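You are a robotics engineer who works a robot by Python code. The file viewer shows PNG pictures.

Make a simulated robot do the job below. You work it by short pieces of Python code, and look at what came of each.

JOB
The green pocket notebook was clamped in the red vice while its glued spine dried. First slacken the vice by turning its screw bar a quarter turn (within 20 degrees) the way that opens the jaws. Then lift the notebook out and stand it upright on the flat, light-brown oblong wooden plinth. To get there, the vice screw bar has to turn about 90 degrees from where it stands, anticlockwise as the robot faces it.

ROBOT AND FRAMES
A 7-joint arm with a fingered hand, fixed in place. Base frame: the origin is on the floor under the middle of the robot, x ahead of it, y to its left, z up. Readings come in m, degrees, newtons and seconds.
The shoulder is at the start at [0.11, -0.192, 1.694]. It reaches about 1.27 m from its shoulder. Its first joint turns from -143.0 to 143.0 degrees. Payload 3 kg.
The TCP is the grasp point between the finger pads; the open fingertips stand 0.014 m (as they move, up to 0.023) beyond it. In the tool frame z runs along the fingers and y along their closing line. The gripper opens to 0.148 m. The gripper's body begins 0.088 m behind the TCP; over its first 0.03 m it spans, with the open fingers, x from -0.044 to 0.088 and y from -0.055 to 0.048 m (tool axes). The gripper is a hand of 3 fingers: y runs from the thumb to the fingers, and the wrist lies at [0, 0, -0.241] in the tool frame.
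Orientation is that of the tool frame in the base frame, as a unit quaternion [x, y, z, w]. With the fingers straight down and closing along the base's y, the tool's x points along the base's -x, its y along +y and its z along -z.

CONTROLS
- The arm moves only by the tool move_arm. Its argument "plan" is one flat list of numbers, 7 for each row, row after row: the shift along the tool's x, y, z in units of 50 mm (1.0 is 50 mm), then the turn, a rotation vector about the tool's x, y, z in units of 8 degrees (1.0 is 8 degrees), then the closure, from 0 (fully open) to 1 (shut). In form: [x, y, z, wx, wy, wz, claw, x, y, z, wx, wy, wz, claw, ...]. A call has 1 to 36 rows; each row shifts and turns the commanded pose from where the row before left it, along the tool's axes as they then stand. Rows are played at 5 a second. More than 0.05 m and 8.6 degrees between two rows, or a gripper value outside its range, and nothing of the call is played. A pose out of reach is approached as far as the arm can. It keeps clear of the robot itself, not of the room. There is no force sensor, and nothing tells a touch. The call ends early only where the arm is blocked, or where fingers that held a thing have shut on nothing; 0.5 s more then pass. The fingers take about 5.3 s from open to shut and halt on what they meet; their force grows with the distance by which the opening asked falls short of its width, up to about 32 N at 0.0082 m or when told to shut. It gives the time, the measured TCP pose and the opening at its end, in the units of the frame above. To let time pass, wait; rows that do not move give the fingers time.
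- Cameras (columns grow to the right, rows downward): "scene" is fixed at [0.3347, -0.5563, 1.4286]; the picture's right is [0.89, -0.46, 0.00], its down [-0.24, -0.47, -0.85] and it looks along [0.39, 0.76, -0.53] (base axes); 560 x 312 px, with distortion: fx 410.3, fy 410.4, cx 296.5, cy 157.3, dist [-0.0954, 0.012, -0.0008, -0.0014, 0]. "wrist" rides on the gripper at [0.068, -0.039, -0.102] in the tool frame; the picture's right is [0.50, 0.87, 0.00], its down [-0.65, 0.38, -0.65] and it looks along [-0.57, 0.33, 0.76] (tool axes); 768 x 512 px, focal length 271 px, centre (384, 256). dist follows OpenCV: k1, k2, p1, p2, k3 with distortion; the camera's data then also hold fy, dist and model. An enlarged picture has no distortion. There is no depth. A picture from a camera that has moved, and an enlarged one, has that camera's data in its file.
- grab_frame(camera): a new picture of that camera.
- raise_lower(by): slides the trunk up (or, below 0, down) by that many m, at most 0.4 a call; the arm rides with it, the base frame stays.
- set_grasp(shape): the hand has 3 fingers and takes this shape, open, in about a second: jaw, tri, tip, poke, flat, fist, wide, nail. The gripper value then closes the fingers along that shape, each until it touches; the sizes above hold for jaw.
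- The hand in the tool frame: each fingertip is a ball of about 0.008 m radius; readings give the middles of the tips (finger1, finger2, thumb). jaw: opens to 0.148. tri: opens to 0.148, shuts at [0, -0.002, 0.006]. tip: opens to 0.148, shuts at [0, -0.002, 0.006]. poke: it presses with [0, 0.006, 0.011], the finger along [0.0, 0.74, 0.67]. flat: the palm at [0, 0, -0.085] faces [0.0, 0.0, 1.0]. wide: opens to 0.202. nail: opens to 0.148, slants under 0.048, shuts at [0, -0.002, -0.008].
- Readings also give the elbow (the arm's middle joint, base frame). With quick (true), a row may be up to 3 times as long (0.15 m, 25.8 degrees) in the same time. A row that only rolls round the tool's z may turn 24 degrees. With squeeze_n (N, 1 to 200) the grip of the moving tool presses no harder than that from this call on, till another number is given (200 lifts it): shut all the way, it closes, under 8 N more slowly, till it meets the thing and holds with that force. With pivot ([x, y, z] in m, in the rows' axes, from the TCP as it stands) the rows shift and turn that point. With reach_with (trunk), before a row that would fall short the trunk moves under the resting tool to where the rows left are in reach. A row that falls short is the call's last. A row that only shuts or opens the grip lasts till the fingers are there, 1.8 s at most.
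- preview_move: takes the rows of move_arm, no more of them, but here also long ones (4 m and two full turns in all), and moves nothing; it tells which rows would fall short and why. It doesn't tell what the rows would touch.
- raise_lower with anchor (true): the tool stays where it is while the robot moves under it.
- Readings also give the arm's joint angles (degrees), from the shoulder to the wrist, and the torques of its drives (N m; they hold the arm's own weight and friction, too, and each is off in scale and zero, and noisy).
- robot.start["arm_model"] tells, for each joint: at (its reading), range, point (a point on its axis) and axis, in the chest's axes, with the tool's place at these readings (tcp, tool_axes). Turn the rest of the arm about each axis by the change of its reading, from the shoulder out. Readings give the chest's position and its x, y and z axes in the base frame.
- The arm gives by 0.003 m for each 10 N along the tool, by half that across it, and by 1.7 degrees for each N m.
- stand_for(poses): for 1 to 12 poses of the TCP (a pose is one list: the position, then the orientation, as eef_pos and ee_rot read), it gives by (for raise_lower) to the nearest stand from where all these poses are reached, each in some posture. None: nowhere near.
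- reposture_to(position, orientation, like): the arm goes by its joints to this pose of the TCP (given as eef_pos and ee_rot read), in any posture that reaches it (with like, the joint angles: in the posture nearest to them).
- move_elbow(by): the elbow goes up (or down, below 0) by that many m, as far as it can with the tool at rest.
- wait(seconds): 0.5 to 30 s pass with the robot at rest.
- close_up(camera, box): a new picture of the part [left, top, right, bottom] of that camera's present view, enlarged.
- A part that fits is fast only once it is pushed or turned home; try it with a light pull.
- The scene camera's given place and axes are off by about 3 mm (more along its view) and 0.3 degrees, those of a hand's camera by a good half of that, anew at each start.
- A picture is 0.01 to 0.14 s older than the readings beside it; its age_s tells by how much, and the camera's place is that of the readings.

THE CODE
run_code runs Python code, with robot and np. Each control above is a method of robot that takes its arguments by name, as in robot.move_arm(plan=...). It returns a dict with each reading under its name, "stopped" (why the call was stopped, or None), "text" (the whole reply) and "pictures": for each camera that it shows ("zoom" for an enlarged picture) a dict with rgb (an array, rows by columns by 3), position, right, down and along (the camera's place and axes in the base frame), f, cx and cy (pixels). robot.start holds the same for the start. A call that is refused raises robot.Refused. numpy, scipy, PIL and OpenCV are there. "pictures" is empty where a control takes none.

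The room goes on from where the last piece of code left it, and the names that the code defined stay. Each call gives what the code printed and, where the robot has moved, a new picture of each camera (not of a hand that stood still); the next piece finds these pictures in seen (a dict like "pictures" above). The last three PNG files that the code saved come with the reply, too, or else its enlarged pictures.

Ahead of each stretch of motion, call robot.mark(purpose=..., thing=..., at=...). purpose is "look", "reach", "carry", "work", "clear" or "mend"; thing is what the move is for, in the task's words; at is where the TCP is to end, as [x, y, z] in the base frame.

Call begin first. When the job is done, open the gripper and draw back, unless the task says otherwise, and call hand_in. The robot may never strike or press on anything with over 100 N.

Request:
begin()

```text
The code runs in /workdir/runs/start0.
t: 0.0
eef_pos: [0.7066, 0.2644, 1.144]
ee_rot: [0.0, 1.0, -0.001, -0.001]
finger_gap: 0.1477
shape: jaw
fingertips: [[0.0711, 0.0413, 0.0068], [-0.071, 0.0405, 0.0061], [0.0005, -0.0818, 0.0066]]
joint angles: [9.3, 32.6, -32.2, -2.9, 7.2, -27.2, -36.2]
joint torques: [0.13, 17.56, 0.03, 4.97, -0.18, -0.32, 0.16]
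elbow: [0.5558, 0.0663, 1.5248]
trunk travel left (down, up): [-0.812, 0.078]
chest position: [0.0039, -0.0004, 1.6092]
chest axes: [[1.0, 0.0, -0.002], [0.0, 1.0, 0.0003], [0.002, -0.0003, 1.0]]
at 0 s; pictures: scene, wrist
```

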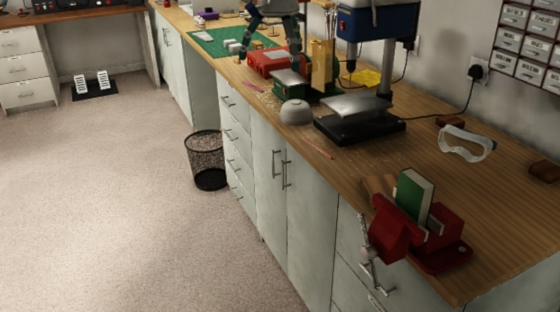

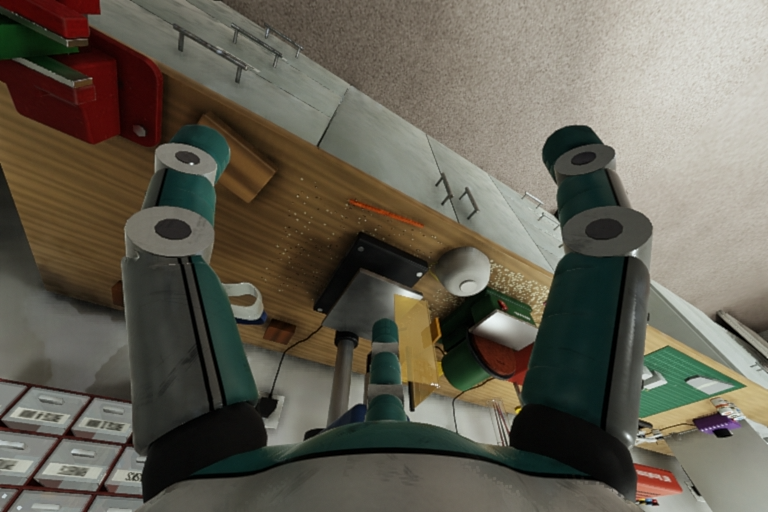

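```python
print({k:v for k,v in robot.start.items() if k not in('pictures','text')})
for c,p in robot.start['pictures'].items():
    print(c,{k:v for k,v in p.items() if k!='rgb'})
z1=robot.close_up(camera='scene',box=[340,155,490,305])
print(z1['text'])
print({k:v for k,v in z1['pictures']['zoom'].items() if k!='rgb'}, z1['pictures']['zoom']['rgb'].shape)
z2=robot.close_up(camera='wrist',box=[0,0,320,215])
z3=robot.close_up(camera='scene',box=[280,60,560,312])
```

```text
{'stopped': None, 't': 0.0, 'eef_pos': [0.7066, 0.2644, 1.144], 'ee_rot': [0.0, 1.0, -0.001, -0.001], 'finger_gap': 0.1477, 'shape': 'jaw', 'fingertips': [[0.0711, 0.0413, 0.0068], [-0.071, 0.0405, 0.0061], [0.0005, -0.0818, 0.0066]], 'joint angles': [9.3, 32.6, -32.2, -2.9, 7.2, -27.2, -36.2], 'joint torques': [0.13, 17.56, 0.03, 4.97, -0.18, -0.32, 0.16], 'elbow': [0.5558, 0.0663, 1.5248], 'trunk travel left (down, up)': [-0.812, 0.078], 'chest position': [0.0039, -0.0004, 1.6092], 'chest axes': [[1.0, 0.0, -0.002], [0.0, 1.0, 0.0003], [0.002, -0.0003, 1.0]], 'arm_model': {'at': [9.35, 32.64, -32.18, -2.94, 7.15, -27.24, -36.24], 'range': [[-141.0, 141.0], [-24.0, 37.0], [-36.0, 36.0], [-17.0, 37.0], [-164.0, 164.0], [-39.0, 39.0], [-172.0, 172.0]], 'point': [[0.1066, -0.1915, 0.0854], [0.2206, -0.2103, -0.0997], [0.371, -0.1921, -0.0791], [0.5546, 0.067, -0.0841], [0.6012, 0.1305, -0.0955], [0.701, 0.2661, -0.222], [0.7012, 0.2661, -0.282]], 'axis': [[0.002, -0.0003, -1.0], [-0.4873, -2.9602, -0.0001], [0.2761, -0.0454, -1.9803], [3.2422, -2.2878, 0.5044], [0.5854, 0.7981, -0.1427], [2.4198, -1.7733, 0.0086], [0.003, -0.0007, -1.0]], 'slides': [False, False, False, False, False, False, False], 'tcp': [0.7017, 0.2659, -0.4626], 'tool_axes': [[-1.0, 0.0, -0.003], [0.0, 1.0, -0.0007], [0.003, -0.0007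, -1.0]]}}
scene {'position': array([ 0.3347, -0.5563,  1.4286]), 'right': array([ 0.8901, -0.4558,  0.    ]), 'down': array([-0.2407, -0.4701, -0.8491]), 'along': array([ 0.387 ,  0.7558, -0.5282]), 'f': 410.3, 'cx': 296.5, 'cy': 157.3, 'fy': 410.4, 'dist': array([-0.0954,  0.012 , -0.0008, -0.0014,  0.    ]), 'model': 'radial', 'age_s': 0.116}
wrist {'position': array([0.6391, 0.2267, 1.2448]), 'right': array([-4.991e-01,  8.665e-01,  7.000e-04]), 'down': array([0.6567, 0.3777, 0.6527]), 'along': array([ 0.5653,  0.3262, -0.7576]), 'f': 270.9, 'cx': 384.0, 'cy': 256.0, 'age_s': 0.125}
2.00 times; it has an f, cx and cy of its own
{'position': array([ 0.3347, -0.5563,  1.4286]), 'right': array([ 0.8901, -0.4558,  0.    ]), 'down': array([-0.2407, -0.4701, -0.8491]), 'along': array([ 0.387 ,  0.7558, -0.5282]), 'f': 821.8, 'cx': 35.0, 'cy': 4.4, 'age_s': 0.116} (312, 560, 3)
at 0 s; pictures: 002_zoom.png, 003_zoom.png, 004_zoom.png
```

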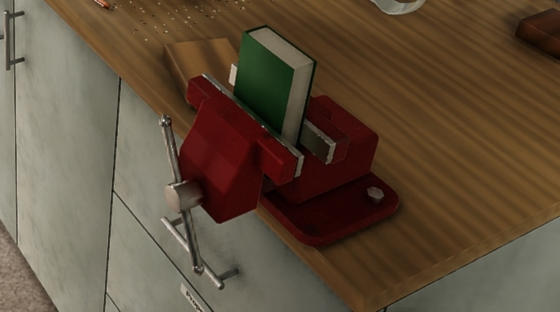

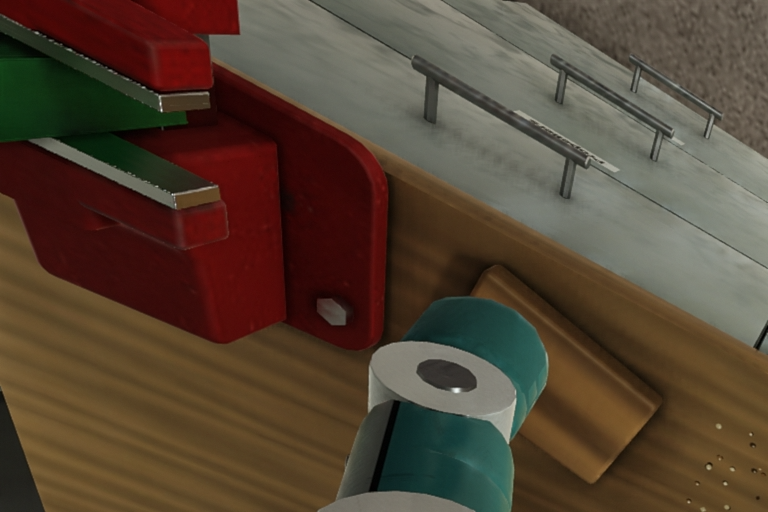

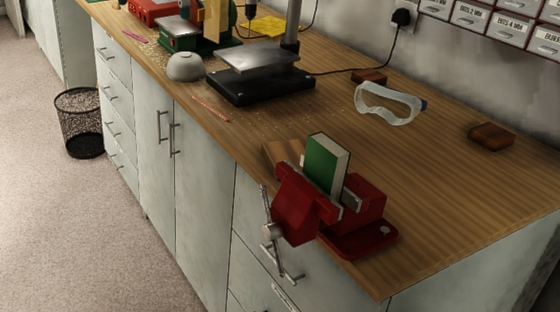

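```python
from PIL import Image
import cv2
def ray(p,u,v):
    if 'dist' in p and p.get('dist') is not None:
        K=np.array([[p['f'],0,p['cx']],[0,p.get('fy',p['f']),p['cy']],[0,0,1]])
        x,y=cv2.undistortPoints(np.array([[[u,v]]],float),K,np.array(p['dist']))[0,0]
    else:
        x=(u-p['cx'])/p['f']; y=(v-p['cy'])/p['f']
    d=np.array(p['along'])+x*np.array(p['right'])+y*np.array(p['down'])
    return np.array(p['position']),d/np.linalg.norm(d)
def tri(*rs):
    A=np.zeros((3,3));b=np.zeros(3)
    for o,d in rs:
        M=np.eye(3)-np.outer(d,d);A+=M;b+=M@o
    X=np.linalg.solve(A,b)
    return X,[float(np.linalg.norm(np.cross(X-o,d))) for o,d in rs]
def onz(p,u,v,z):
    o,d=ray(p,u,v);return o+d*(z-o[2])/d[2]
def proj(p,X):
    X=np.array(X,float)-p['position']
    x=X@p['right']/(X@p['along']);y=X@p['down']/(X@p['along'])
    if p.get('dist') is not None:
        k1,k2,p1,p2,k3=p['dist'];r2=x*x+y*y
        s=1+k1*r2+k2*r2*r2
        x,y=x*s+2*p1*x*y+p2*(r2+2*x*x),y*s+p1*(r2+2*y*y)+2*p2*x*y
    return np.array([p['cx']+p['f']*x,p['cy']+p.get('fy',p['f'])*y])
def save(p,name,s=2):
    im=Image.fromarray(p['rgb']);im.resize((im.width*s,im.height*s),Image.LANCZOS).save(name)
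Z1=z1['pictures']['zoom'];Z2=z2['pictures']['zoom']
S0=robot.start['pictures']['scene'];W0=robot.start['pictures']['wrist']
ZA=robot.close_up(camera='scene',box=[330,205,430,300])['pictures']['zoom']
ZB=robot.close_up(camera='scene',box=[355,160,470,235])['pictures']['zoom']
ZC=robot.close_up(camera='scene',box=[380,200,495,285])['pictures']['zoom']
for n,p in (('a',ZA),('b',ZB),('c',ZC)):
    save(p,n+'.png');print(p['f'],p['cx'],p['cy'])
```

```text
1300.5 9.9 -151.6
1665.9 -199.8 -11.2
1432.5 -226.0 -150.1
at 0 s; pictures: a.png, b.png, c.png
```

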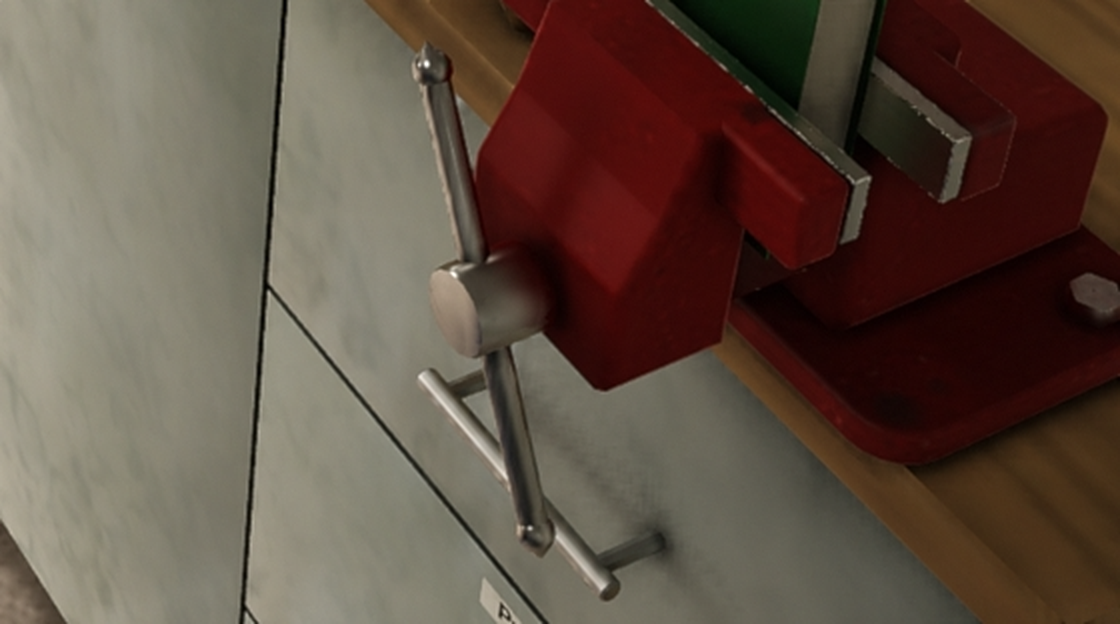

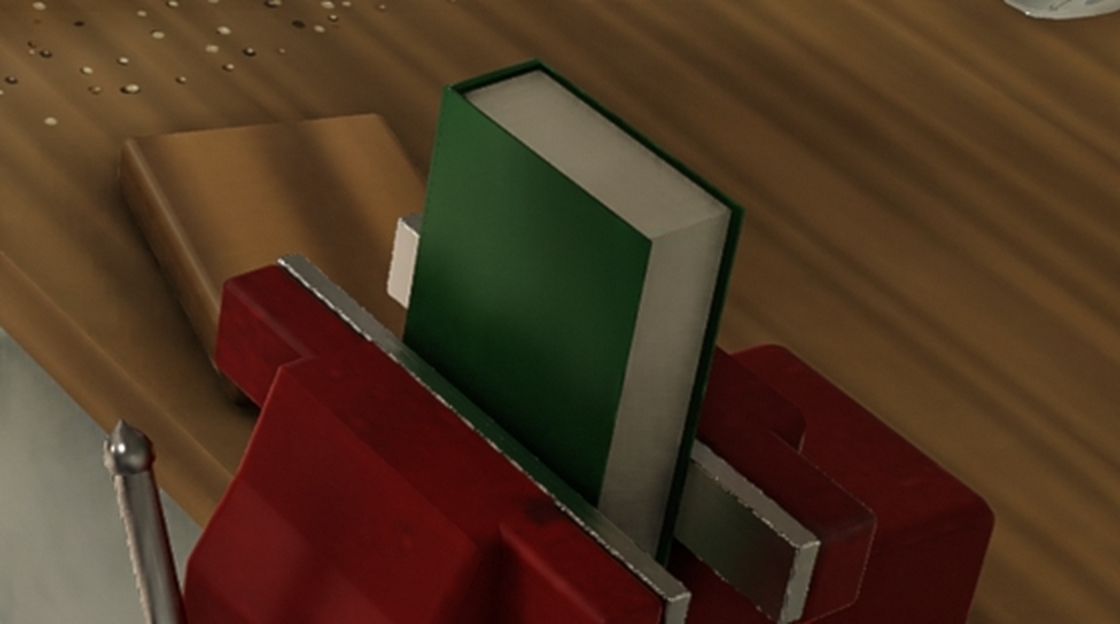

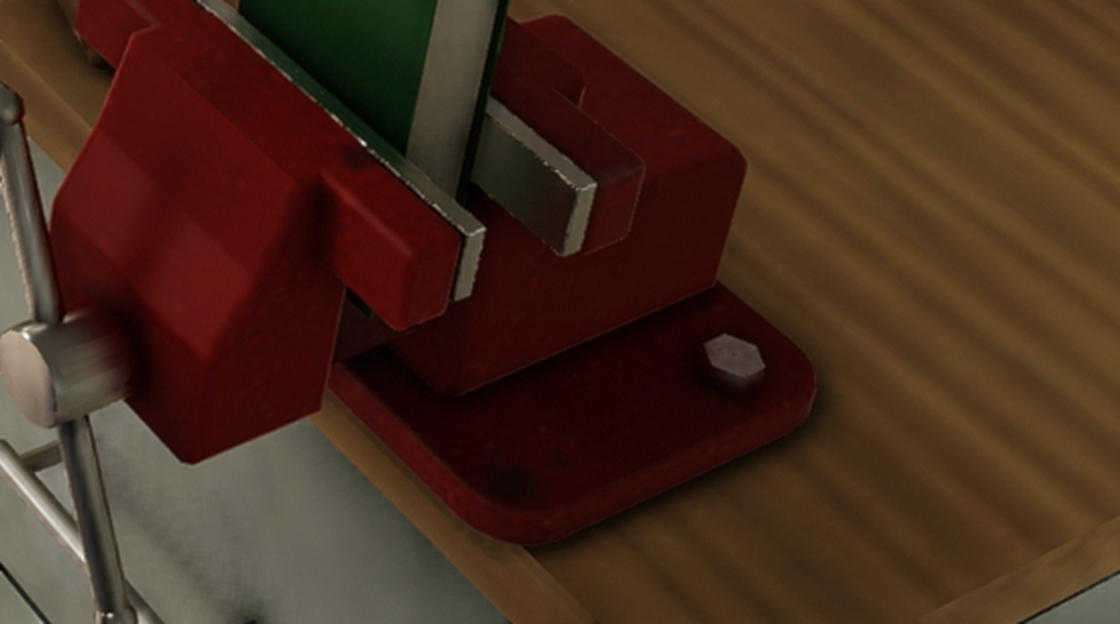

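```python
WA=robot.close_up(camera='wrist',box=[0,0,180,120])['pictures']['zoom']
WB=robot.close_up(camera='wrist',box=[160,90,340,210])['pictures']['zoom']
WC=robot.close_up(camera='wrist',box=[290,130,470,250])['pictures']['zoom']
for n,p in (('a',WA),('b',WB),('c',WC)):
    save(p,n+'.png',1);print(p['f'],p['cx'],p['cy'])
```

```text
1155.9 1638.4 1092.3
1155.9 955.7 708.3
1155.9 401.1 537.6
at 0 s; pictures: a.png, b.png, c.png
```

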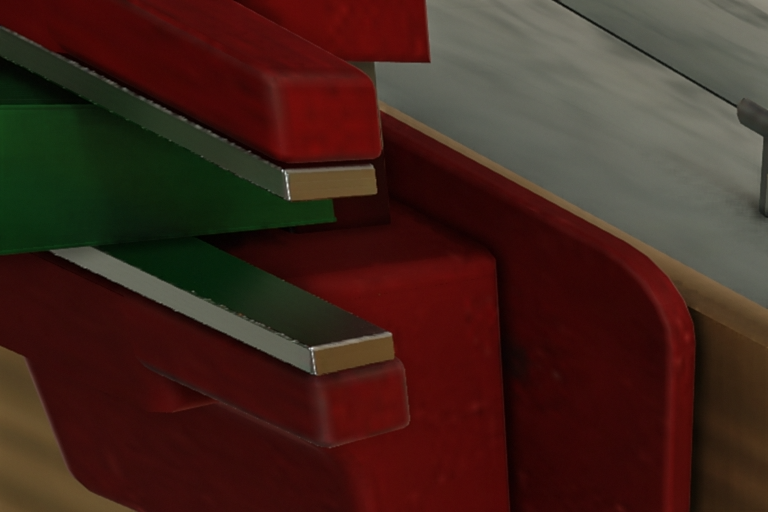

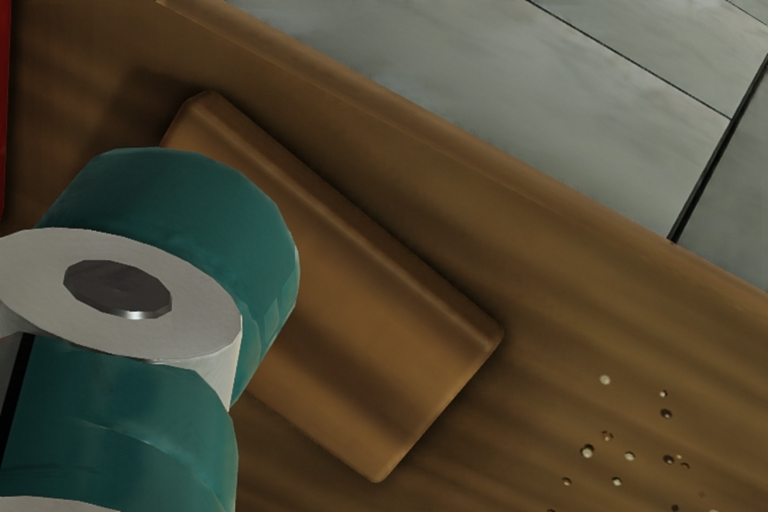

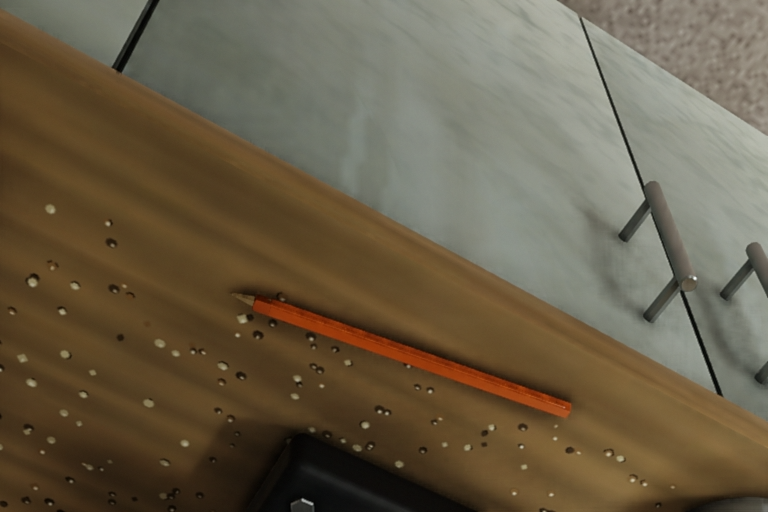

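```python
np.set_printoptions(precision=4,suppress=True)
def T(n,p,a,q,b,s=2):
    X,e=tri(ray(p,a[0]/s,a[1]/s),ray(q,*b));print(n,X,np.round(e,4));return X
T('front plate top front',ZB,(279,260),WA,(286,169))
T('front plate top inner',ZB,(297,254),WA,(288,199))
T('rear plate top inner',ZB,(399,219),WA,(310,347))
T('rear plate bot inner',ZB,(388,294),WA,(391,333))
T('plinth FL',ZB,(130,140),WB,(495,343))
T('plinth RL',ZB,(380,114),WB,(378,482))
T('chip',ZB,(51,121),WB,(605,380))
T('chip',ZB,(131,89),WB,(587,451))
T('chip',ZB,(123,61),WB,(616,481))
T('chip',ZB,(87,70),WB,(629,455))
```

```text
front plate top front [ 0.7996 -0.0265  0.918 ] [0.0009 0.0009]
front plate top inner [ 0.8055 -0.0266  0.9182] [0.0006 0.0006]
rear plate top inner [ 0.8381 -0.0266  0.9183] [0.0008 0.0008]
rear plate bot inner [ 0.8384 -0.0268  0.8941] [0.0005 0.0005]
plinth FL [0.8948 0.1631 0.8073] [0.0027 0.0027]
plinth RL [0.9785 0.1373 0.8082] [0.0009 0.0009]
chip [0.8956 0.2053 0.7901] [0.0008 0.0008]
chip [0.9312 0.2093 0.7899] [0.0007 0.0007]
chip [0.939  0.2252 0.7899] [0.0006 0.0006]
chip [0.924  0.2258 0.7901] [0.0009 0.0009]
at 0 s; pictures: none, as the robot has not moved
```

```python
def onplane(p,u,v,P,n):
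    o,d=ray(p,u,v);n=np.array(n,float);return o+d*((np.array(P)-o)@n)/(d@n)
print('front plate -y front',onz(ZB,670/2,598/2,0.918),'inner',onz(ZB,689/2,592/2,0.918))
print('rear plate -y inner',onz(ZB,800/2,547/2,0.918),'rear',onz(ZB,819/2,541/2,0.918))
print('+y front',onz(ZB,279/2,260/2,.918),onz(ZB,297/2,254/2,.918),onz(ZB,399/2,219/2,.918))
# bench edge
for u,v in [(0,325),(200,525)]: print('edge',onz(ZB,u/2,v/2,0.79),onz(ZB,u/2,v/2,0.76))
for u,v in [(0,255),(240,470)]: print('edge top',onz(ZB,u/2,v/2,0.79))
for u,v in [(0,10),(768,425)]: print('edge w',onz(WC,u,v,0.79))
for u,v in [(380,102),(768,318)]: print('edge w',onz(WA,u,v,0.79))
# notebook
for n,(u,v),x in [('top front +y',(445,88),.8057),('top front -y',(651,241),.8057),('top rear +y',(537,59),.8381),('top rear -y',(745,209),.8381),('front -y low',(598,506),.8057),('front +y low',(404,340),.8057)]:
    print(n,onplane(ZB,u/2,v/2,[x,0,0],[1,0,0]))
print('nb bottom',onplane(WA,337,221,[.8381,0,0],[1,0,0]),onplane(ZC,371/2,317/2,[.8057,0,0],[1,0,0]))
```

```text
front plate -y front [ 0.8019 -0.168   0.918 ] inner [ 0.807  -0.1684  0.918 ]
rear plate -y inner [ 0.84   -0.1685  0.918 ] rear [ 0.8454 -0.169   0.918 ]
+y front [ 0.8008 -0.0262  0.918 ] [ 0.8065 -0.0262  0.918 ] [ 0.8394 -0.026   0.918 ]
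edge [0.82   0.1189 0.79  ] [0.8428 0.1507 0.76  ]
edge [0.8202 0.0142 0.79  ] [0.843 0.041 0.76 ]
edge top [0.8398 0.1496 0.79  ]
edge top [0.8449 0.0287 0.79  ]
edge w [0.8281 0.1634 0.79  ]
edge w [0.8291 0.5394 0.79  ]
edge w [ 0.8276 -0.098   0.79  ]
edge w [0.8298 0.0063 0.79  ]
top front +y [ 0.8057 -0.0697  0.9952]
top front -y [ 0.8057 -0.1388  0.9963]
top rear +y [ 0.8381 -0.065   0.9909]
top rear -y [ 0.8381 -0.1344  0.9914]
front -y low [ 0.8057 -0.1393  0.9212]
front +y low [ 0.8057 -0.0696  0.9207]
nb bottom [ 0.8381 -0.0673  0.8512] [ 0.8057 -0.1389  0.8617]
at 0 s; pictures: none, as the robot has not moved
```

```python
yc=-0.0973
print('hub face',onplane(ZA,455/2,311/2,[0,yc,0],[0,1,0]))
for x in (0.705,0.71,0.715,0.72,0.725,0.73):
    a=onplane(ZA,431/2,67/2,[x,0,0],[1,0,0]);b=onplane(ZA,535/2,533/2,[x,0,0],[1,0,0])
    d=a-b;t=(yc-b[1])/d[1]
    print(x,a,b,'len',np.linalg.norm(d).round(4),'mid',(a+b)/2,'ang',np.degrees(np.arctan2(d[1],d[2])).round(1),'at yc',b+t*d,proj(ZA,b+t*d)*2)
for u,v in [(0,106),(95,105),(0,252),(337,221),(332,200)]:
    print(onplane(WA,u,v,[0,-0.0673,0],[0,1,0]))
ZD=robot.close_up(camera='scene',box=[345,208,395,262])['pictures']['zoom']
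ZE=robot.close_up(camera='scene',box=[345,245,395,299])['pictures']['zoom']
save(ZD,'a.png');save(ZE,'b.png')
print(robot.start['arm_model'])
```

```text
hub face [ 0.7215 -0.0973  0.8403]
0.705 [ 0.705  -0.0934  0.9415] [ 0.705  -0.1643  0.8181] len 0.1424 mid [ 0.705  -0.1289  0.8798] ang 29.9 at yc [ 0.705  -0.0973  0.9348] [436.7336  92.9603]
0.71 [ 0.71   -0.0872  0.935 ] [ 0.71   -0.159   0.8098] len 0.1443 mid [ 0.71   -0.1231  0.8724] ang 29.9 at yc [ 0.71   -0.0973  0.9173] [445.8168 133.6513]
0.715 [ 0.715  -0.0809  0.9284] [ 0.715  -0.1537  0.8016] len 0.1462 mid [ 0.715  -0.1173  0.865 ] ang 29.9 at yc [ 0.715  -0.0973  0.8999] [454.6379 173.168 ]
0.72 [ 0.72   -0.0747  0.9218] [ 0.72   -0.1484  0.7933] len 0.1482 mid [ 0.72   -0.1116  0.8576] ang 29.9 at yc [ 0.72   -0.0973  0.8824] [463.2081 211.5607]
0.725 [ 0.725  -0.0684  0.9152] [ 0.725  -0.1431  0.7851] len 0.1501 mid [ 0.725  -0.1058  0.8502] ang 29.9 at yc [ 0.725  -0.0973  0.8649] [471.5378 248.8765]
0.73 [ 0.73   -0.0622  0.9087] [ 0.73   -0.1379  0.7768] len 0.152 mid [ 0.73   -0.1     0.8428] ang 29.9 at yc [ 0.73   -0.0973  0.8475] [479.6372 285.1602]
[ 0.8102 -0.0673  0.9289]
[ 0.8101 -0.0673  0.9093]
[ 0.8378 -0.0673  0.9367]
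[ 0.8381 -0.0673  0.8512]
[ 0.8328 -0.0673  0.852 ]
{'at': [9.35, 32.64, -32.18, -2.94, 7.15, -27.24, -36.24], 'range': [[-141.0, 141.0], [-24.0, 37.0], [-36.0, 36.0], [-17.0, 37.0], [-164.0, 164.0], [-39.0, 39.0], [-172.0, 172.0]], 'point': [[0.1066, -0.1915, 0.0854], [0.2206, -0.2103, -0.0997], [0.371, -0.1921, -0.0791], [0.5546, 0.067, -0.0841], [0.6012, 0.1305, -0.0955], [0.701, 0.2661, -0.222], [0.7012, 0.2661, -0.282]], 'axis': [[0.002, -0.0003, -1.0], [-0.4873, -2.9602, -0.0001], [0.2761, -0.0454, -1.9803], [3.2422, -2.2878, 0.5044], [0.5854, 0.7981, -0.1427], [2.4198, -1.7733, 0.0086], [0.003, -0.0007, -1.0]], 'slides': [False, False, False, False, False, False, False], 'tcp': [0.7017, 0.2659, -0.4626], 'tool_axes': [[-1.0, 0.0, -0.003], [0.0, 1.0, -0.0007], [0.003, -0.0007, -1.0]]}
at 0 s; pictures: a.png, b.png
```

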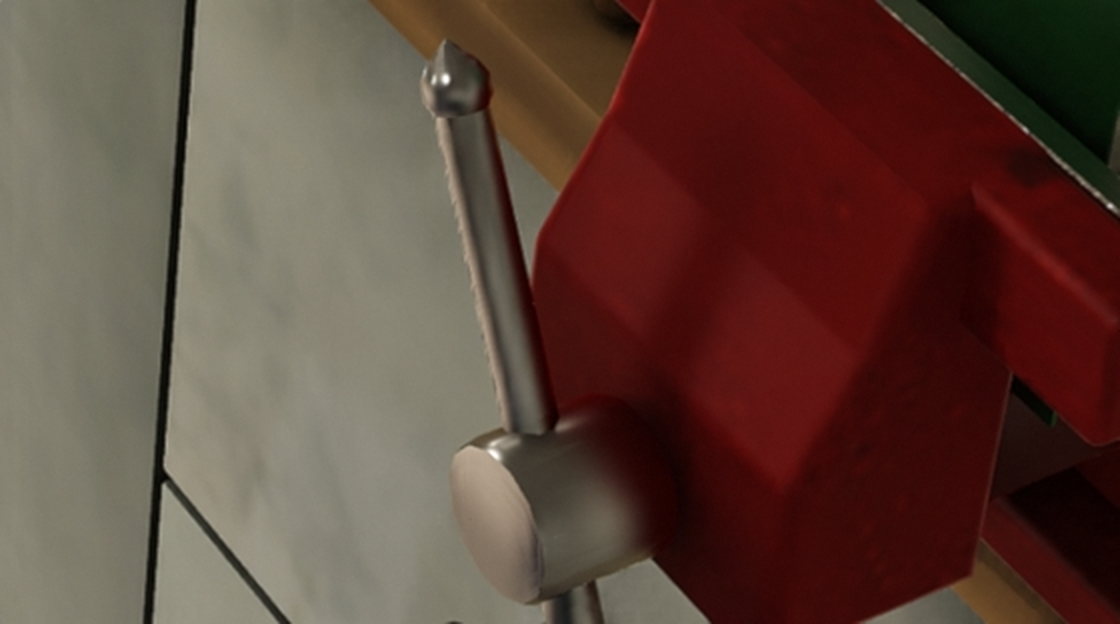

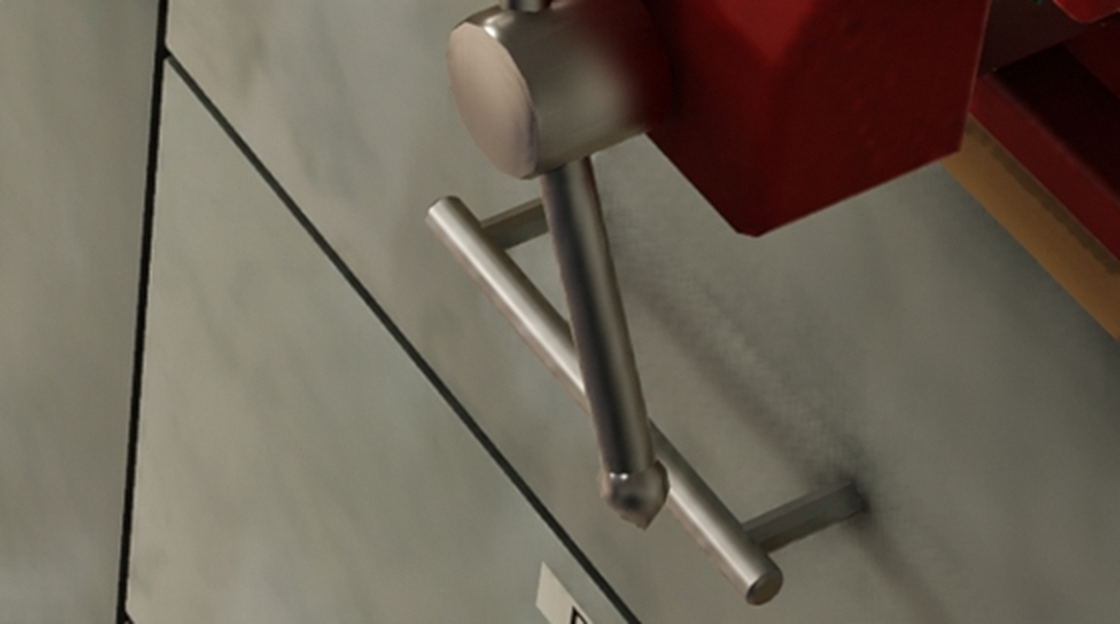

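```python
from scipy.spatial.transform import Rotation as R, Slerp
hub=np.array([0.732,-0.0973,0.8395])
def Rbar(a):  # a: angle of bar's upper end from vertical toward +y
    a=np.radians(a);x=-np.array([0,np.sin(a),np.cos(a)]);z=np.array([1.,0,0]);return R.from_matrix(np.c_[x,np.cross(z,x),z])
def barpose(a,r=0.05,back=0.0):
    Q=Rbar(a);return hub+Q.apply([r,0.0043,-0.010-back]),Q
Rn=R.from_matrix(np.c_[[0,-1,0],[-1,0,0],[0,0,-1]])
def P(p,Q): return [float(v) for v in list(p)+list(Q.as_quat())]
bp=[P(*barpose(30,back=0.07))]+[P(*barpose(a)) for a in (30,60,90,120)]+[P(*barpose(120,back=0.05))]
npz=[P([0.817,-0.102,z],Rn) for z in (0.97,1.07)]+[P([0.91,0.08,z],Rn) for z in (0.925,1.05)]
for n,l in (('bar',bp),('nb',npz),('all',bp+npz)):
    r=robot.stand_for(poses=l);print(n,r['text'])
# vice front face
print('front face bottom -y corner',[onplane(ZA,603/2,391/2,[0,y,0],[0,1,0]) for y in (-0.13,-0.135,-0.14)])
print('jaw body top corners',onz(ZB,503/2,522/2,0.916),onz(ZB,316/2,357/2,0.916))
print('plinth',onz(WB,495,343,.809),onz(WB,378,484,.809),onz(WB,185,102,.809),onz(WB,213,90,.79),onz(WB,505,328,.79))
print('drawer handle',T('h',ZA,(428,378),Z2,(586,160)),T('h',ZA,(607,590),Z2,(415,62)))
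```

```text
bar by: -0.2
nb by: None
all by: None
front face bottom -y corner [array([ 0.7563, -0.13  ,  0.8193]), array([ 0.7514, -0.135 ,  0.8265]), array([ 0.7464, -0.14  ,  0.8336])]
jaw body top corners [ 0.7872 -0.1293  0.916 ] [ 0.7865 -0.0605  0.916 ]
plinth [0.8907 0.1641 0.809 ] [0.9777 0.1379 0.809 ] [0.8583 0.0486 0.809 ] [0.8587 0.049  0.79  ] [0.8934 0.1631 0.79  ]
h [0.8224 0.0362 0.6361] [0.0017 0.0017]
h [ 0.8222 -0.0817  0.6369] [0.0004 0.0004]
drawer handle [0.8224 0.0362 0.6361] [ 0.8222 -0.0817  0.6369]
at 0 s; pictures: scene, wrist
```

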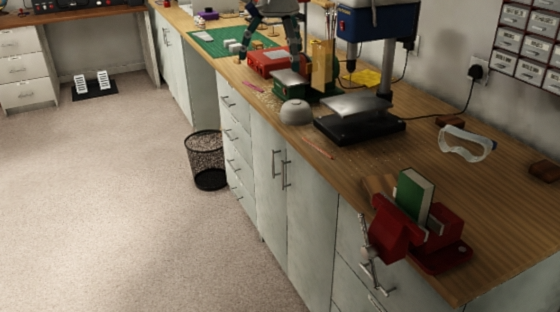

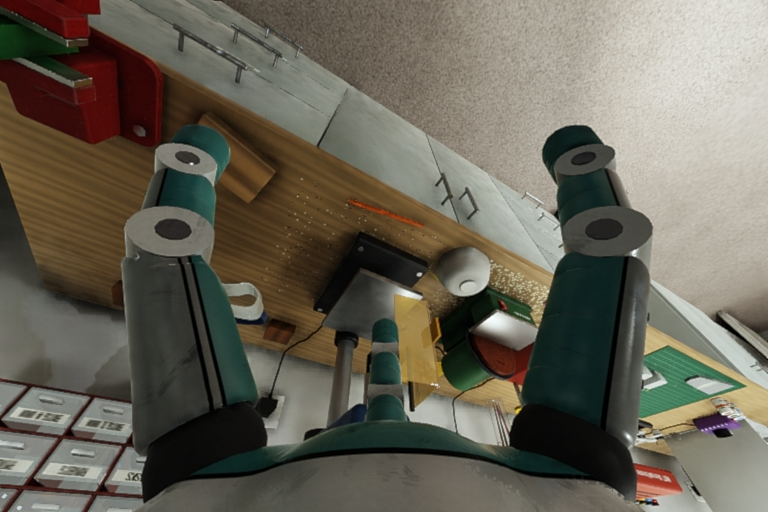

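```python
AM=robot.start['arm_model']
q0=np.array(AM['at']);rng=np.array(AM['range']);pts=np.array(AM['point']);axs=np.array(AM['axis'])
chest0=np.array(robot.start['chest position']);CA=np.array(robot.start['chest axes']).T
def fk(q,dz=0,allp=False):
    Rm=R.identity();t=np.zeros(3);out=[]
    for i in range(7):
        out.append(Rm.apply(pts[i])+t)
        Ri=R.from_rotvec(axs[i]*np.radians(q[i]-q0[i]))
        t=t+Rm.apply(pts[i]-Ri.apply(pts[i]));Rm=Rm*Ri
    p=CA@(Rm.apply(AM['tcp'])+t)+chest0+[0,0,dz]
    Q=R.from_matrix(CA)*Rm*R.from_matrix(np.array(AM['tool_axes']).T)
    if allp: return p,Q,np.array(out)@CA.T+chest0+[0,0,dz]
    return p,Q
print(fk(q0,0,True))
print(np.linalg.norm(np.diff(pts,axis=0),axis=1))
pl=np.array([0.918,0.093,0.809])
for tilt in (0,10,20,30,45):
    Q=R.from_euler('y',-tilt,degrees=True)*Rn
    print(tilt,[robot.stand_for(poses=[P(p,Q)])['by'] for p in ([0.817,-0.102,.97],[0.817,-0.102,1.07],[0.912,0.095,.925],[0.912,0.095,1.05])])
```

```text
(array([0.7047, 0.2656, 1.1453]), Rotation.from_matrix(array([[-1.    , -0.    ,  0.001 ],
                            [-0.    ,  1.    , -0.0004],
                            [-0.001 , -0.0004, -1.    ]])), array([[ 0.1107, -0.1919,  1.6943],
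       [ 0.2243, -0.2107,  1.509 ],
       [ 0.3747, -0.1925,  1.5293],
       [ 0.5583,  0.0666,  1.524 ],
       [ 0.6049,  0.1301,  1.5125],
       [ 0.7045,  0.2658,  1.3859],
       [ 0.7045,  0.2658,  1.3259]]))
[0.2182 0.1529 0.3176 0.0796 0.2106 0.06  ]
0 [-0.1, 0.0, None, None]
10 [-0.1, 0.0, -0.4, -0.3]
20 [0.0, 0.0, -0.3, -0.2]
30 [0.0, 0.0, -0.2, -0.1]
45 [0.0, 0.0, -0.2, -0.1]
at 0 s; pictures: scene, wrist
```

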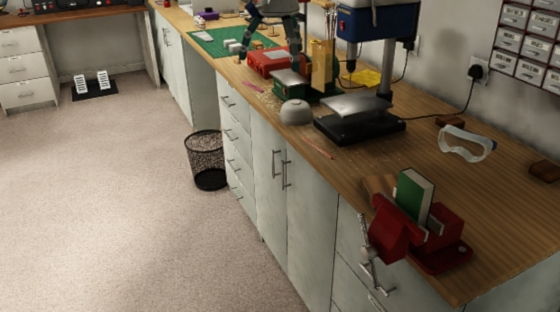

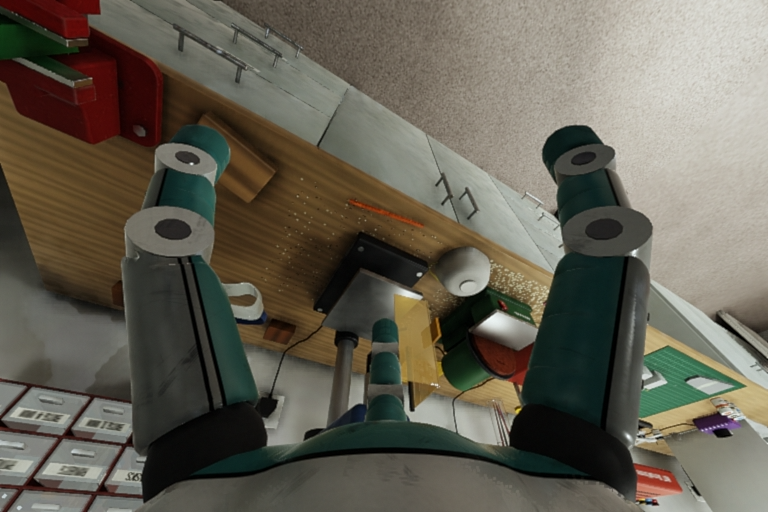

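```python
from scipy.optimize import least_squares
mid=rng.mean(1);half=(rng[:,1]-rng[:,0])/2
def ik(p,Q,dz,qi,w=0.002):
    def f(q):
        pp,QQ=fk(q,dz)
        return np.r_[pp-p,0.3*(QQ*Q.inv()).as_rotvec(),w*((q-mid)/half)**3]
    s=least_squares(f,np.clip(qi,rng[:,0]+.1,rng[:,1]-.1),bounds=(rng[:,0],rng[:,1]),x_scale=half,max_nfev=60)
    return s.x,np.linalg.norm(s.fun[:6])
def Rnb(lean,yaw,flip=False):
    Q=R.from_euler('z',yaw,degrees=True)*R.from_euler('x',lean,degrees=True)*Rn
    return Q*R.from_euler('z',180,degrees=True) if flip else Q
print(Rnb(25,0).as_matrix())
for lean in (20,30,40):
  for yaw in (-17,-40,-60,-107):
    l=[P([0.817,-0.102,z],Rnb(lean,0)) for z in (.965,1.06)]+[P([0.915,0.095,z],Rnb(lean,yaw)) for z in (.92,1.02)]
    print(lean,yaw,robot.stand_for(poses=l)['by'],robot.stand_for(poses=l+bp)['by'])
np.set_printoptions(precision=3,suppress=True,linewidth=150)
for dz in (-0.3,-0.4):
    q=np.array([0,0,0,15,0,0,0.])
    for n,(p,Q) in [('pre',barpose(30,back=.07)),('30',barpose(30)),('75',barpose(75)),('120',barpose(120)),('nb',([.817,-.102,.965],Rnb(30,0))),('nbup',([.817,-.102,1.06],Rnb(30,0))),('pl',([.915,.095,.92],Rnb(30,-17))),('pl',([.915,.095,.92],Rnb(30,-45)))]:
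        q,e=ik(np.array(p),Q,dz,q);print(dz,n,q.round(0),round(e,4),fk(q,dz,True)[2][3])
```

```text
[[ 0.     -1.      0.    ]
 [-0.9063  0.      0.4226]
 [-0.4226  0.     -0.9063]]
20 -17 -0.4 -0.1
20 -40 -0.4 -0.1
20 -60 -0.4 -0.1
20 -107 -0.4 -0.1
30 -17 -0.3 -0.3
30 -40 -0.3 -0.2
30 -60 -0.2 -0.2
30 -107 -0.3 -0.2
40 -17 -0.3 -0.3
40 -40 -0.2 -0.2
40 -60 -0.2 -0.2
40 -107 -0.2 -0.2
-0.3 pre [-43.  -4.  11.  27. -66. -17. -33.] 0.0 [ 0.163 -0.254  0.786]
-0.3 30 [-43.  -2.  15.  24. -59. -15. -32.] 0.0 [ 0.226 -0.24   0.791]
-0.3 75 [-42.  -3.  19.  26. -52. -17. -77.] 0.0 [ 0.234 -0.281  0.818]
-0.3 120 [ -47.   -4.   24.   27.  -44.  -20. -118.] 0.0 [ 0.259 -0.318  0.867]
-0.3 nb [ -35.   20.   36.   13.   75.  -39. -170.] 0.0482 [ 0.514 -0.228  1.061]
-0.3 nbup [ -28.   20.   36.   17.   87.  -39. -155.] 0.0894 [ 0.51  -0.275  1.065]
-0.3 pl [ -30.   24.   18.   12.   42.  -36. -149.] 0.0 [ 0.61  -0.075  1.065]
-0.3 pl [ -40.   22.   24.   14.   39.  -34. -119.] 0.0 [ 0.568 -0.059  1.045]
-0.4 pre [-45.  -5.  22.  31. -44. -23. -41.] 0.0 [ 0.223 -0.326  0.753]
-0.4 30 [-39.  -2.  22.  30. -35. -20. -49.] 0.0 [ 0.265 -0.292  0.736]
-0.4 75 [-34.  -2.  25.  31. -29. -21. -94.] 0.0 [ 0.271 -0.323  0.76 ]
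-0.4 120 [ -34.   -2.   29.   32.  -22.  -23. -137.] 0.0 [ 0.292 -0.344  0.8  ]
-0.4 nb [ -27.   20.   36.   17.   88.  -39. -154.] 0.0915 [ 0.51  -0.276  0.966]
-0.4 nbup [ -24.   22.   36.   19.   95.  -39. -145.] 0.1305 [ 0.516 -0.296  0.987]
-0.4 pl [ -34.   28.   21.   10.   38.  -38. -150.] 0.0 [ 0.613 -0.054  1.042]
-0.4 pl [ -44.   26.   26.   13.   34.  -36. -123.] 0.0 [ 0.573 -0.032  1.017]
at 0 s; pictures: scene, wrist
```

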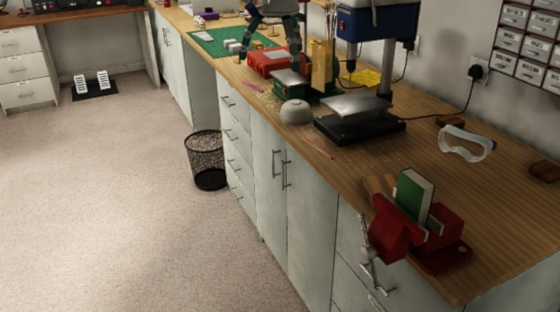

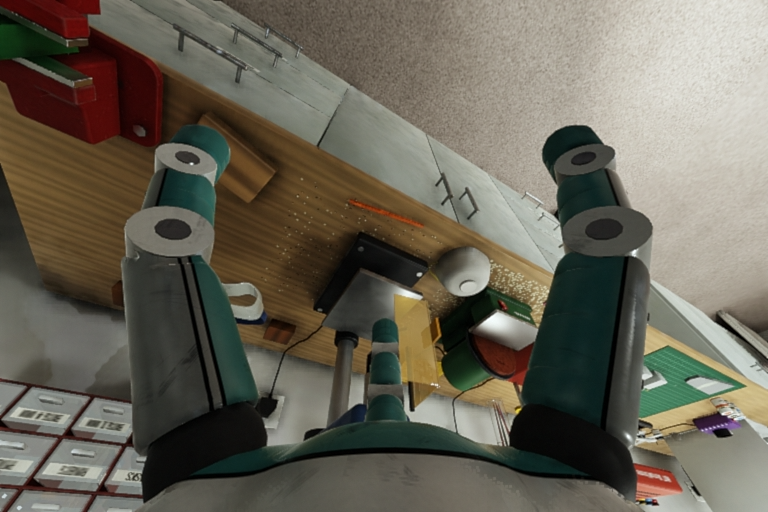

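```python
import time
def rot(v):
    return cv2.Rodrigues(np.asarray(v,float))[0]
TA=np.array(AM['tool_axes']).T;tcp0=np.array(AM['tcp'])
def fkm(q,dz=0):
    Rm=np.eye(3);t=np.zeros(3);out=[]
    for i in range(7):
        out.append(Rm@pts[i]+t)
        Ri=rot(axs[i]*np.radians(q[i]-q0[i]))
        t=t+Rm@(pts[i]-Ri@pts[i]);Rm=Rm@Ri
    return CA@(Rm@tcp0+t)+chest0+[0,0,dz],CA@Rm@TA,np.array(out)@CA.T+chest0+[0,0,dz]
def ik(p,Q,dz,qi,w=0.002):
    M=Q.as_matrix();p=np.array(p)
    def f(q):
        pp,QQ,_=fkm(q,dz)
        return np.r_[pp-p,0.2*(QQ-M).ravel(),w*((q-mid)/half)**3]
    s=least_squares(f,np.clip(qi,rng[:,0]+.1,rng[:,1]-.1),bounds=(rng[:,0],rng[:,1]),x_scale=half,max_nfev=80)
    return s.x,np.linalg.norm(s.fun[:12])
rs=np.random.RandomState(0)
def fams(p,Q,dz,n=14):
    out=[]
    for i in range(n):
        q,e=ik(p,Q,dz,mid+half*rs.uniform(-.7,.7,7))
        if e<1e-3 and all(np.abs((q-o)/half).max()>0.25 for o in out): out.append(q)
    return sorted(out,key=lambda q:np.abs((q-mid)/half).max())
t0=time.time()
dz=-0.25
for n,(p,Q) in [('30',barpose(30)),('120',barpose(120)),('nb',([.817,-.102,.965],Rnb(25,0))),('nbup',([.817,-.102,1.06],Rnb(25,0))),('pl17',([.915,.095,.92],Rnb(25,-17))),('pl50',([.915,.095,.92],Rnb(25,-50)))]:
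    for q in fams(p,Q,dz)[:4]: print(n,q.round(0),np.abs((q-mid)/half).max().round(2),fkm(q,dz)[2][3])
print(time.time()-t0)
```

```text
30 [-20.   1.   0.  23. -74.  -7. -47.] 0.5 [ 0.198 -0.116  0.795]
30 [ 45.  -6. -15.  20.  85. -15. 113.] 0.66 [ 0.226 -0.022  0.867]
30 [-123.   -2.   19.  -10.  -86.  -13.   93.] 0.87 [ 0.212 -0.07   0.867]
30 [ 10.  -0.   1.  23.  90.  -3. 151.] 0.88 [ 0.204 -0.174  0.796]
120 [ 40.  -6. -17.  26.  61. -16.  55.] 0.61 [ 0.231 -0.011  0.871]
120 [ -50.   -4.   21.   24.  -55.  -18. -109.] 0.63 [ 0.245 -0.295  0.891]
120 [-14.   1.  17.  22. 128.   4.  56.] 0.78 [ 0.246 -0.299  0.85 ]
120 [   6.    0.  -14.   23. -131.    2. -107.] 0.8 [ 0.231 -0.015  0.831]
nb [ -34.   21.   24.    6. -135.   33.   -7.] 0.83 [ 0.57  -0.119  1.074]
nb [-30.  37.  28.  -8.   6. -27. 156.] 1.0 [ 0.592 -0.171  1.351]
nbup [ -33.   24.   25.    6. -141.   35.   -6.] 0.91 [ 0.592 -0.112  1.133]
pl17 [  27.   28.  -26.    3.   14.  -27. -140.] 0.81 [ 0.648 -0.142  1.201]
pl17 [ -31.   24.   17.   10.   35.  -35. -153.] 0.89 [ 0.608 -0.054  1.114]
pl17 [ -34.   25.   13.   -1. -148.   22.   14.] 0.9 [0.603 0.014 1.125]
pl50 [ -44.   23.   24.   11.   31.  -32. -120.] 0.82 [ 0.561 -0.025  1.105]
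pl50 [  19.   19.  -26.   15.  -19.  -35. -115.] 0.89 [ 0.573 -0.037  1.059]
pl50 [ -45.   23.   20.    1. -150.   19.   49.] 0.92 [0.557 0.034 1.099]
pl50 [ 23.  20. -26.   4. 162.  20.  74.] 0.99 [ 0.588 -0.08   1.06 ]
4.032339334487915
at 0 s; pictures: none, as the robot has not moved
```

```python
def interp(way,step=0.03,astep=6):
    out=[]
    for (p0,Q0),(p1,Q1) in zip(way[:-1],way[1:]):
        p0=np.array(p0);p1=np.array(p1);rv=(Q0.inv()*Q1).as_rotvec()
        n=int(max(1,np.ceil(np.linalg.norm(p1-p0)/step),np.ceil(np.degrees(np.linalg.norm(rv))/astep)))
        out.append([(p0+(p1-p0)*k/n,Q0*R.from_rotvec(rv*k/n)) for k in range(1,n+1)])
    return out
def ikc(p,Q,dz,qi):
    M=Q.as_matrix();p=np.array(p)
    def f(q):
        pp,QQ,_=fkm(q,dz)
        return np.r_[pp-p,0.2*(QQ-M).ravel(),0.002*((q-mid)/half)**3,0.006*(q-qi)/half]
    s=least_squares(f,np.clip(qi,rng[:,0]+.1,rng[:,1]-.1),bounds=(rng[:,0],rng[:,1]),x_scale=half,max_nfev=40)
    return s.x,np.linalg.norm(s.fun[:12])
Qs=R.from_quat(robot.start['ee_rot']);ps=np.array(robot.start['eef_pos'])
for dz in (-0.2,-0.27):
  for flip in (True,):
    N=Rnb(30,0,flip);N2=Rnb(30,-55,flip)
    way=[(ps+[0,0,dz],Qs),barpose(30,back=.07),barpose(30),barpose(75),barpose(120),barpose(120,back=.05),([.817,-.137,1.03],N),([.817,-.102,.965],N),([.817,-.102,1.05],N),([.915,.095,1.0],N2),([.915,.095,.92],N2)]
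    q=q0.copy();print(dz,flip)
    for seg in interp(way):
        em=0
        for p,Q in seg:
            q,e=ikc(p,Q,dz,q);em=max(em,e)
        print('  ',p,q.round(0),round(em,4),np.abs((q-mid)/half).max().round(2),fkm(q,dz)[2][3])
```

```text
-0.2 True
   [ 0.652 -0.119  0.794] [  28.   13.  -20.  -17. -164.  -39.   36.] 0.1471 1.0 [ 0.52  -0.127  0.987]
   [ 0.722 -0.119  0.794] [  22.   14.  -18.  -17. -164.  -39.   41.] 0.1332 1.0 [ 0.543 -0.124  0.999]
   [ 0.722 -0.144  0.822] [  33.   14.  -22.  -17. -164.  -39.  -11.] 0.1284 1.0 [ 0.544 -0.154  1.016]
   [ 0.722 -0.143  0.861] [  42.   13.  -28.  -17. -164.  -39.  -64.] 0.1412 1.0 [ 0.539 -0.168  1.041]
   [ 0.672 -0.143  0.861] [  44.   12.  -28.  -17. -164.  -39.  -67.] 0.1708 1.0 [ 0.526 -0.165  1.032]
   [ 0.817 -0.137  1.03 ] [  58.   24.  -36.   -2. -164.   25. -172.] 0.2556 1.0 [ 0.584 -0.296  1.214]
   [ 0.817 -0.102  0.965] [  56.   24.  -36.   -6. -164.   20. -172.] 0.037 1.0 [ 0.587 -0.28   1.213]
   [ 0.817 -0.102  1.05 ] [  54.   24.  -36.   -1. -164.   26. -168.] 0.0385 1.0 [ 0.59  -0.27   1.216]
   [0.915 0.095 1.   ] [  20.   36.  -33.  -16. -117.    3. -136.] 0.0448 0.96 [ 0.586 -0.01   1.368]
   [0.915 0.095 0.92 ] [  17.   32.  -29.  -16. -123.    1. -139.] 0.0 0.95 [ 0.612 -0.017  1.319]
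-0.27 True
   [ 0.652 -0.119  0.794] [  44.   11.  -29.  -17. -164.  -39.   20.] 0.1758 1.0 [ 0.518 -0.15   0.963]
   [ 0.722 -0.119  0.794] [  41.   13.  -28.  -17. -164.  -39.   24.] 0.161 1.0 [ 0.536 -0.156  0.974]
   [ 0.722 -0.144  0.822] [  48.   13.  -31.  -17. -164.  -38.  -25.] 0.1508 1.0 [ 0.535 -0.182  0.993]
   [ 0.722 -0.143  0.861] [  57.   12.  -36.  -17. -164.  -37.  -78.] 0.1584 1.0 [ 0.528 -0.201  1.024]
   [ 0.672 -0.143  0.861] [  53.   11.  -34.  -17. -164.  -39.  -77.] 0.1908 1.0 [ 0.521 -0.178  1.004]
   [ 0.817 -0.137  1.03 ] [  23.   21.  -15.   13. -161.   39. -166.] 0.293 1.0 [ 0.633 -0.192  1.033]
   [ 0.817 -0.102  0.965] [  14.   20.  -10.   14. -158.   37. -168.] 0.0 0.98 [ 0.614 -0.162  0.985]
   [ 0.817 -0.102  1.05 ] [  21.   22.  -16.   13. -161.   39. -162.] 0.0001 1.0 [ 0.637 -0.168  1.047]
   [0.915 0.095 1.   ] [ -24.   22.    6.   11. -164.   27. -110.] 0.0 1.0 [ 0.599 -0.008  1.03 ]
   [0.915 0.095 0.92 ] [ -31.   20.   11.    9. -157.   23. -114.] 0.0 0.96 [ 0.567 -0.009  1.   ]
at 0 s; pictures: none, as the robot has not moved
```

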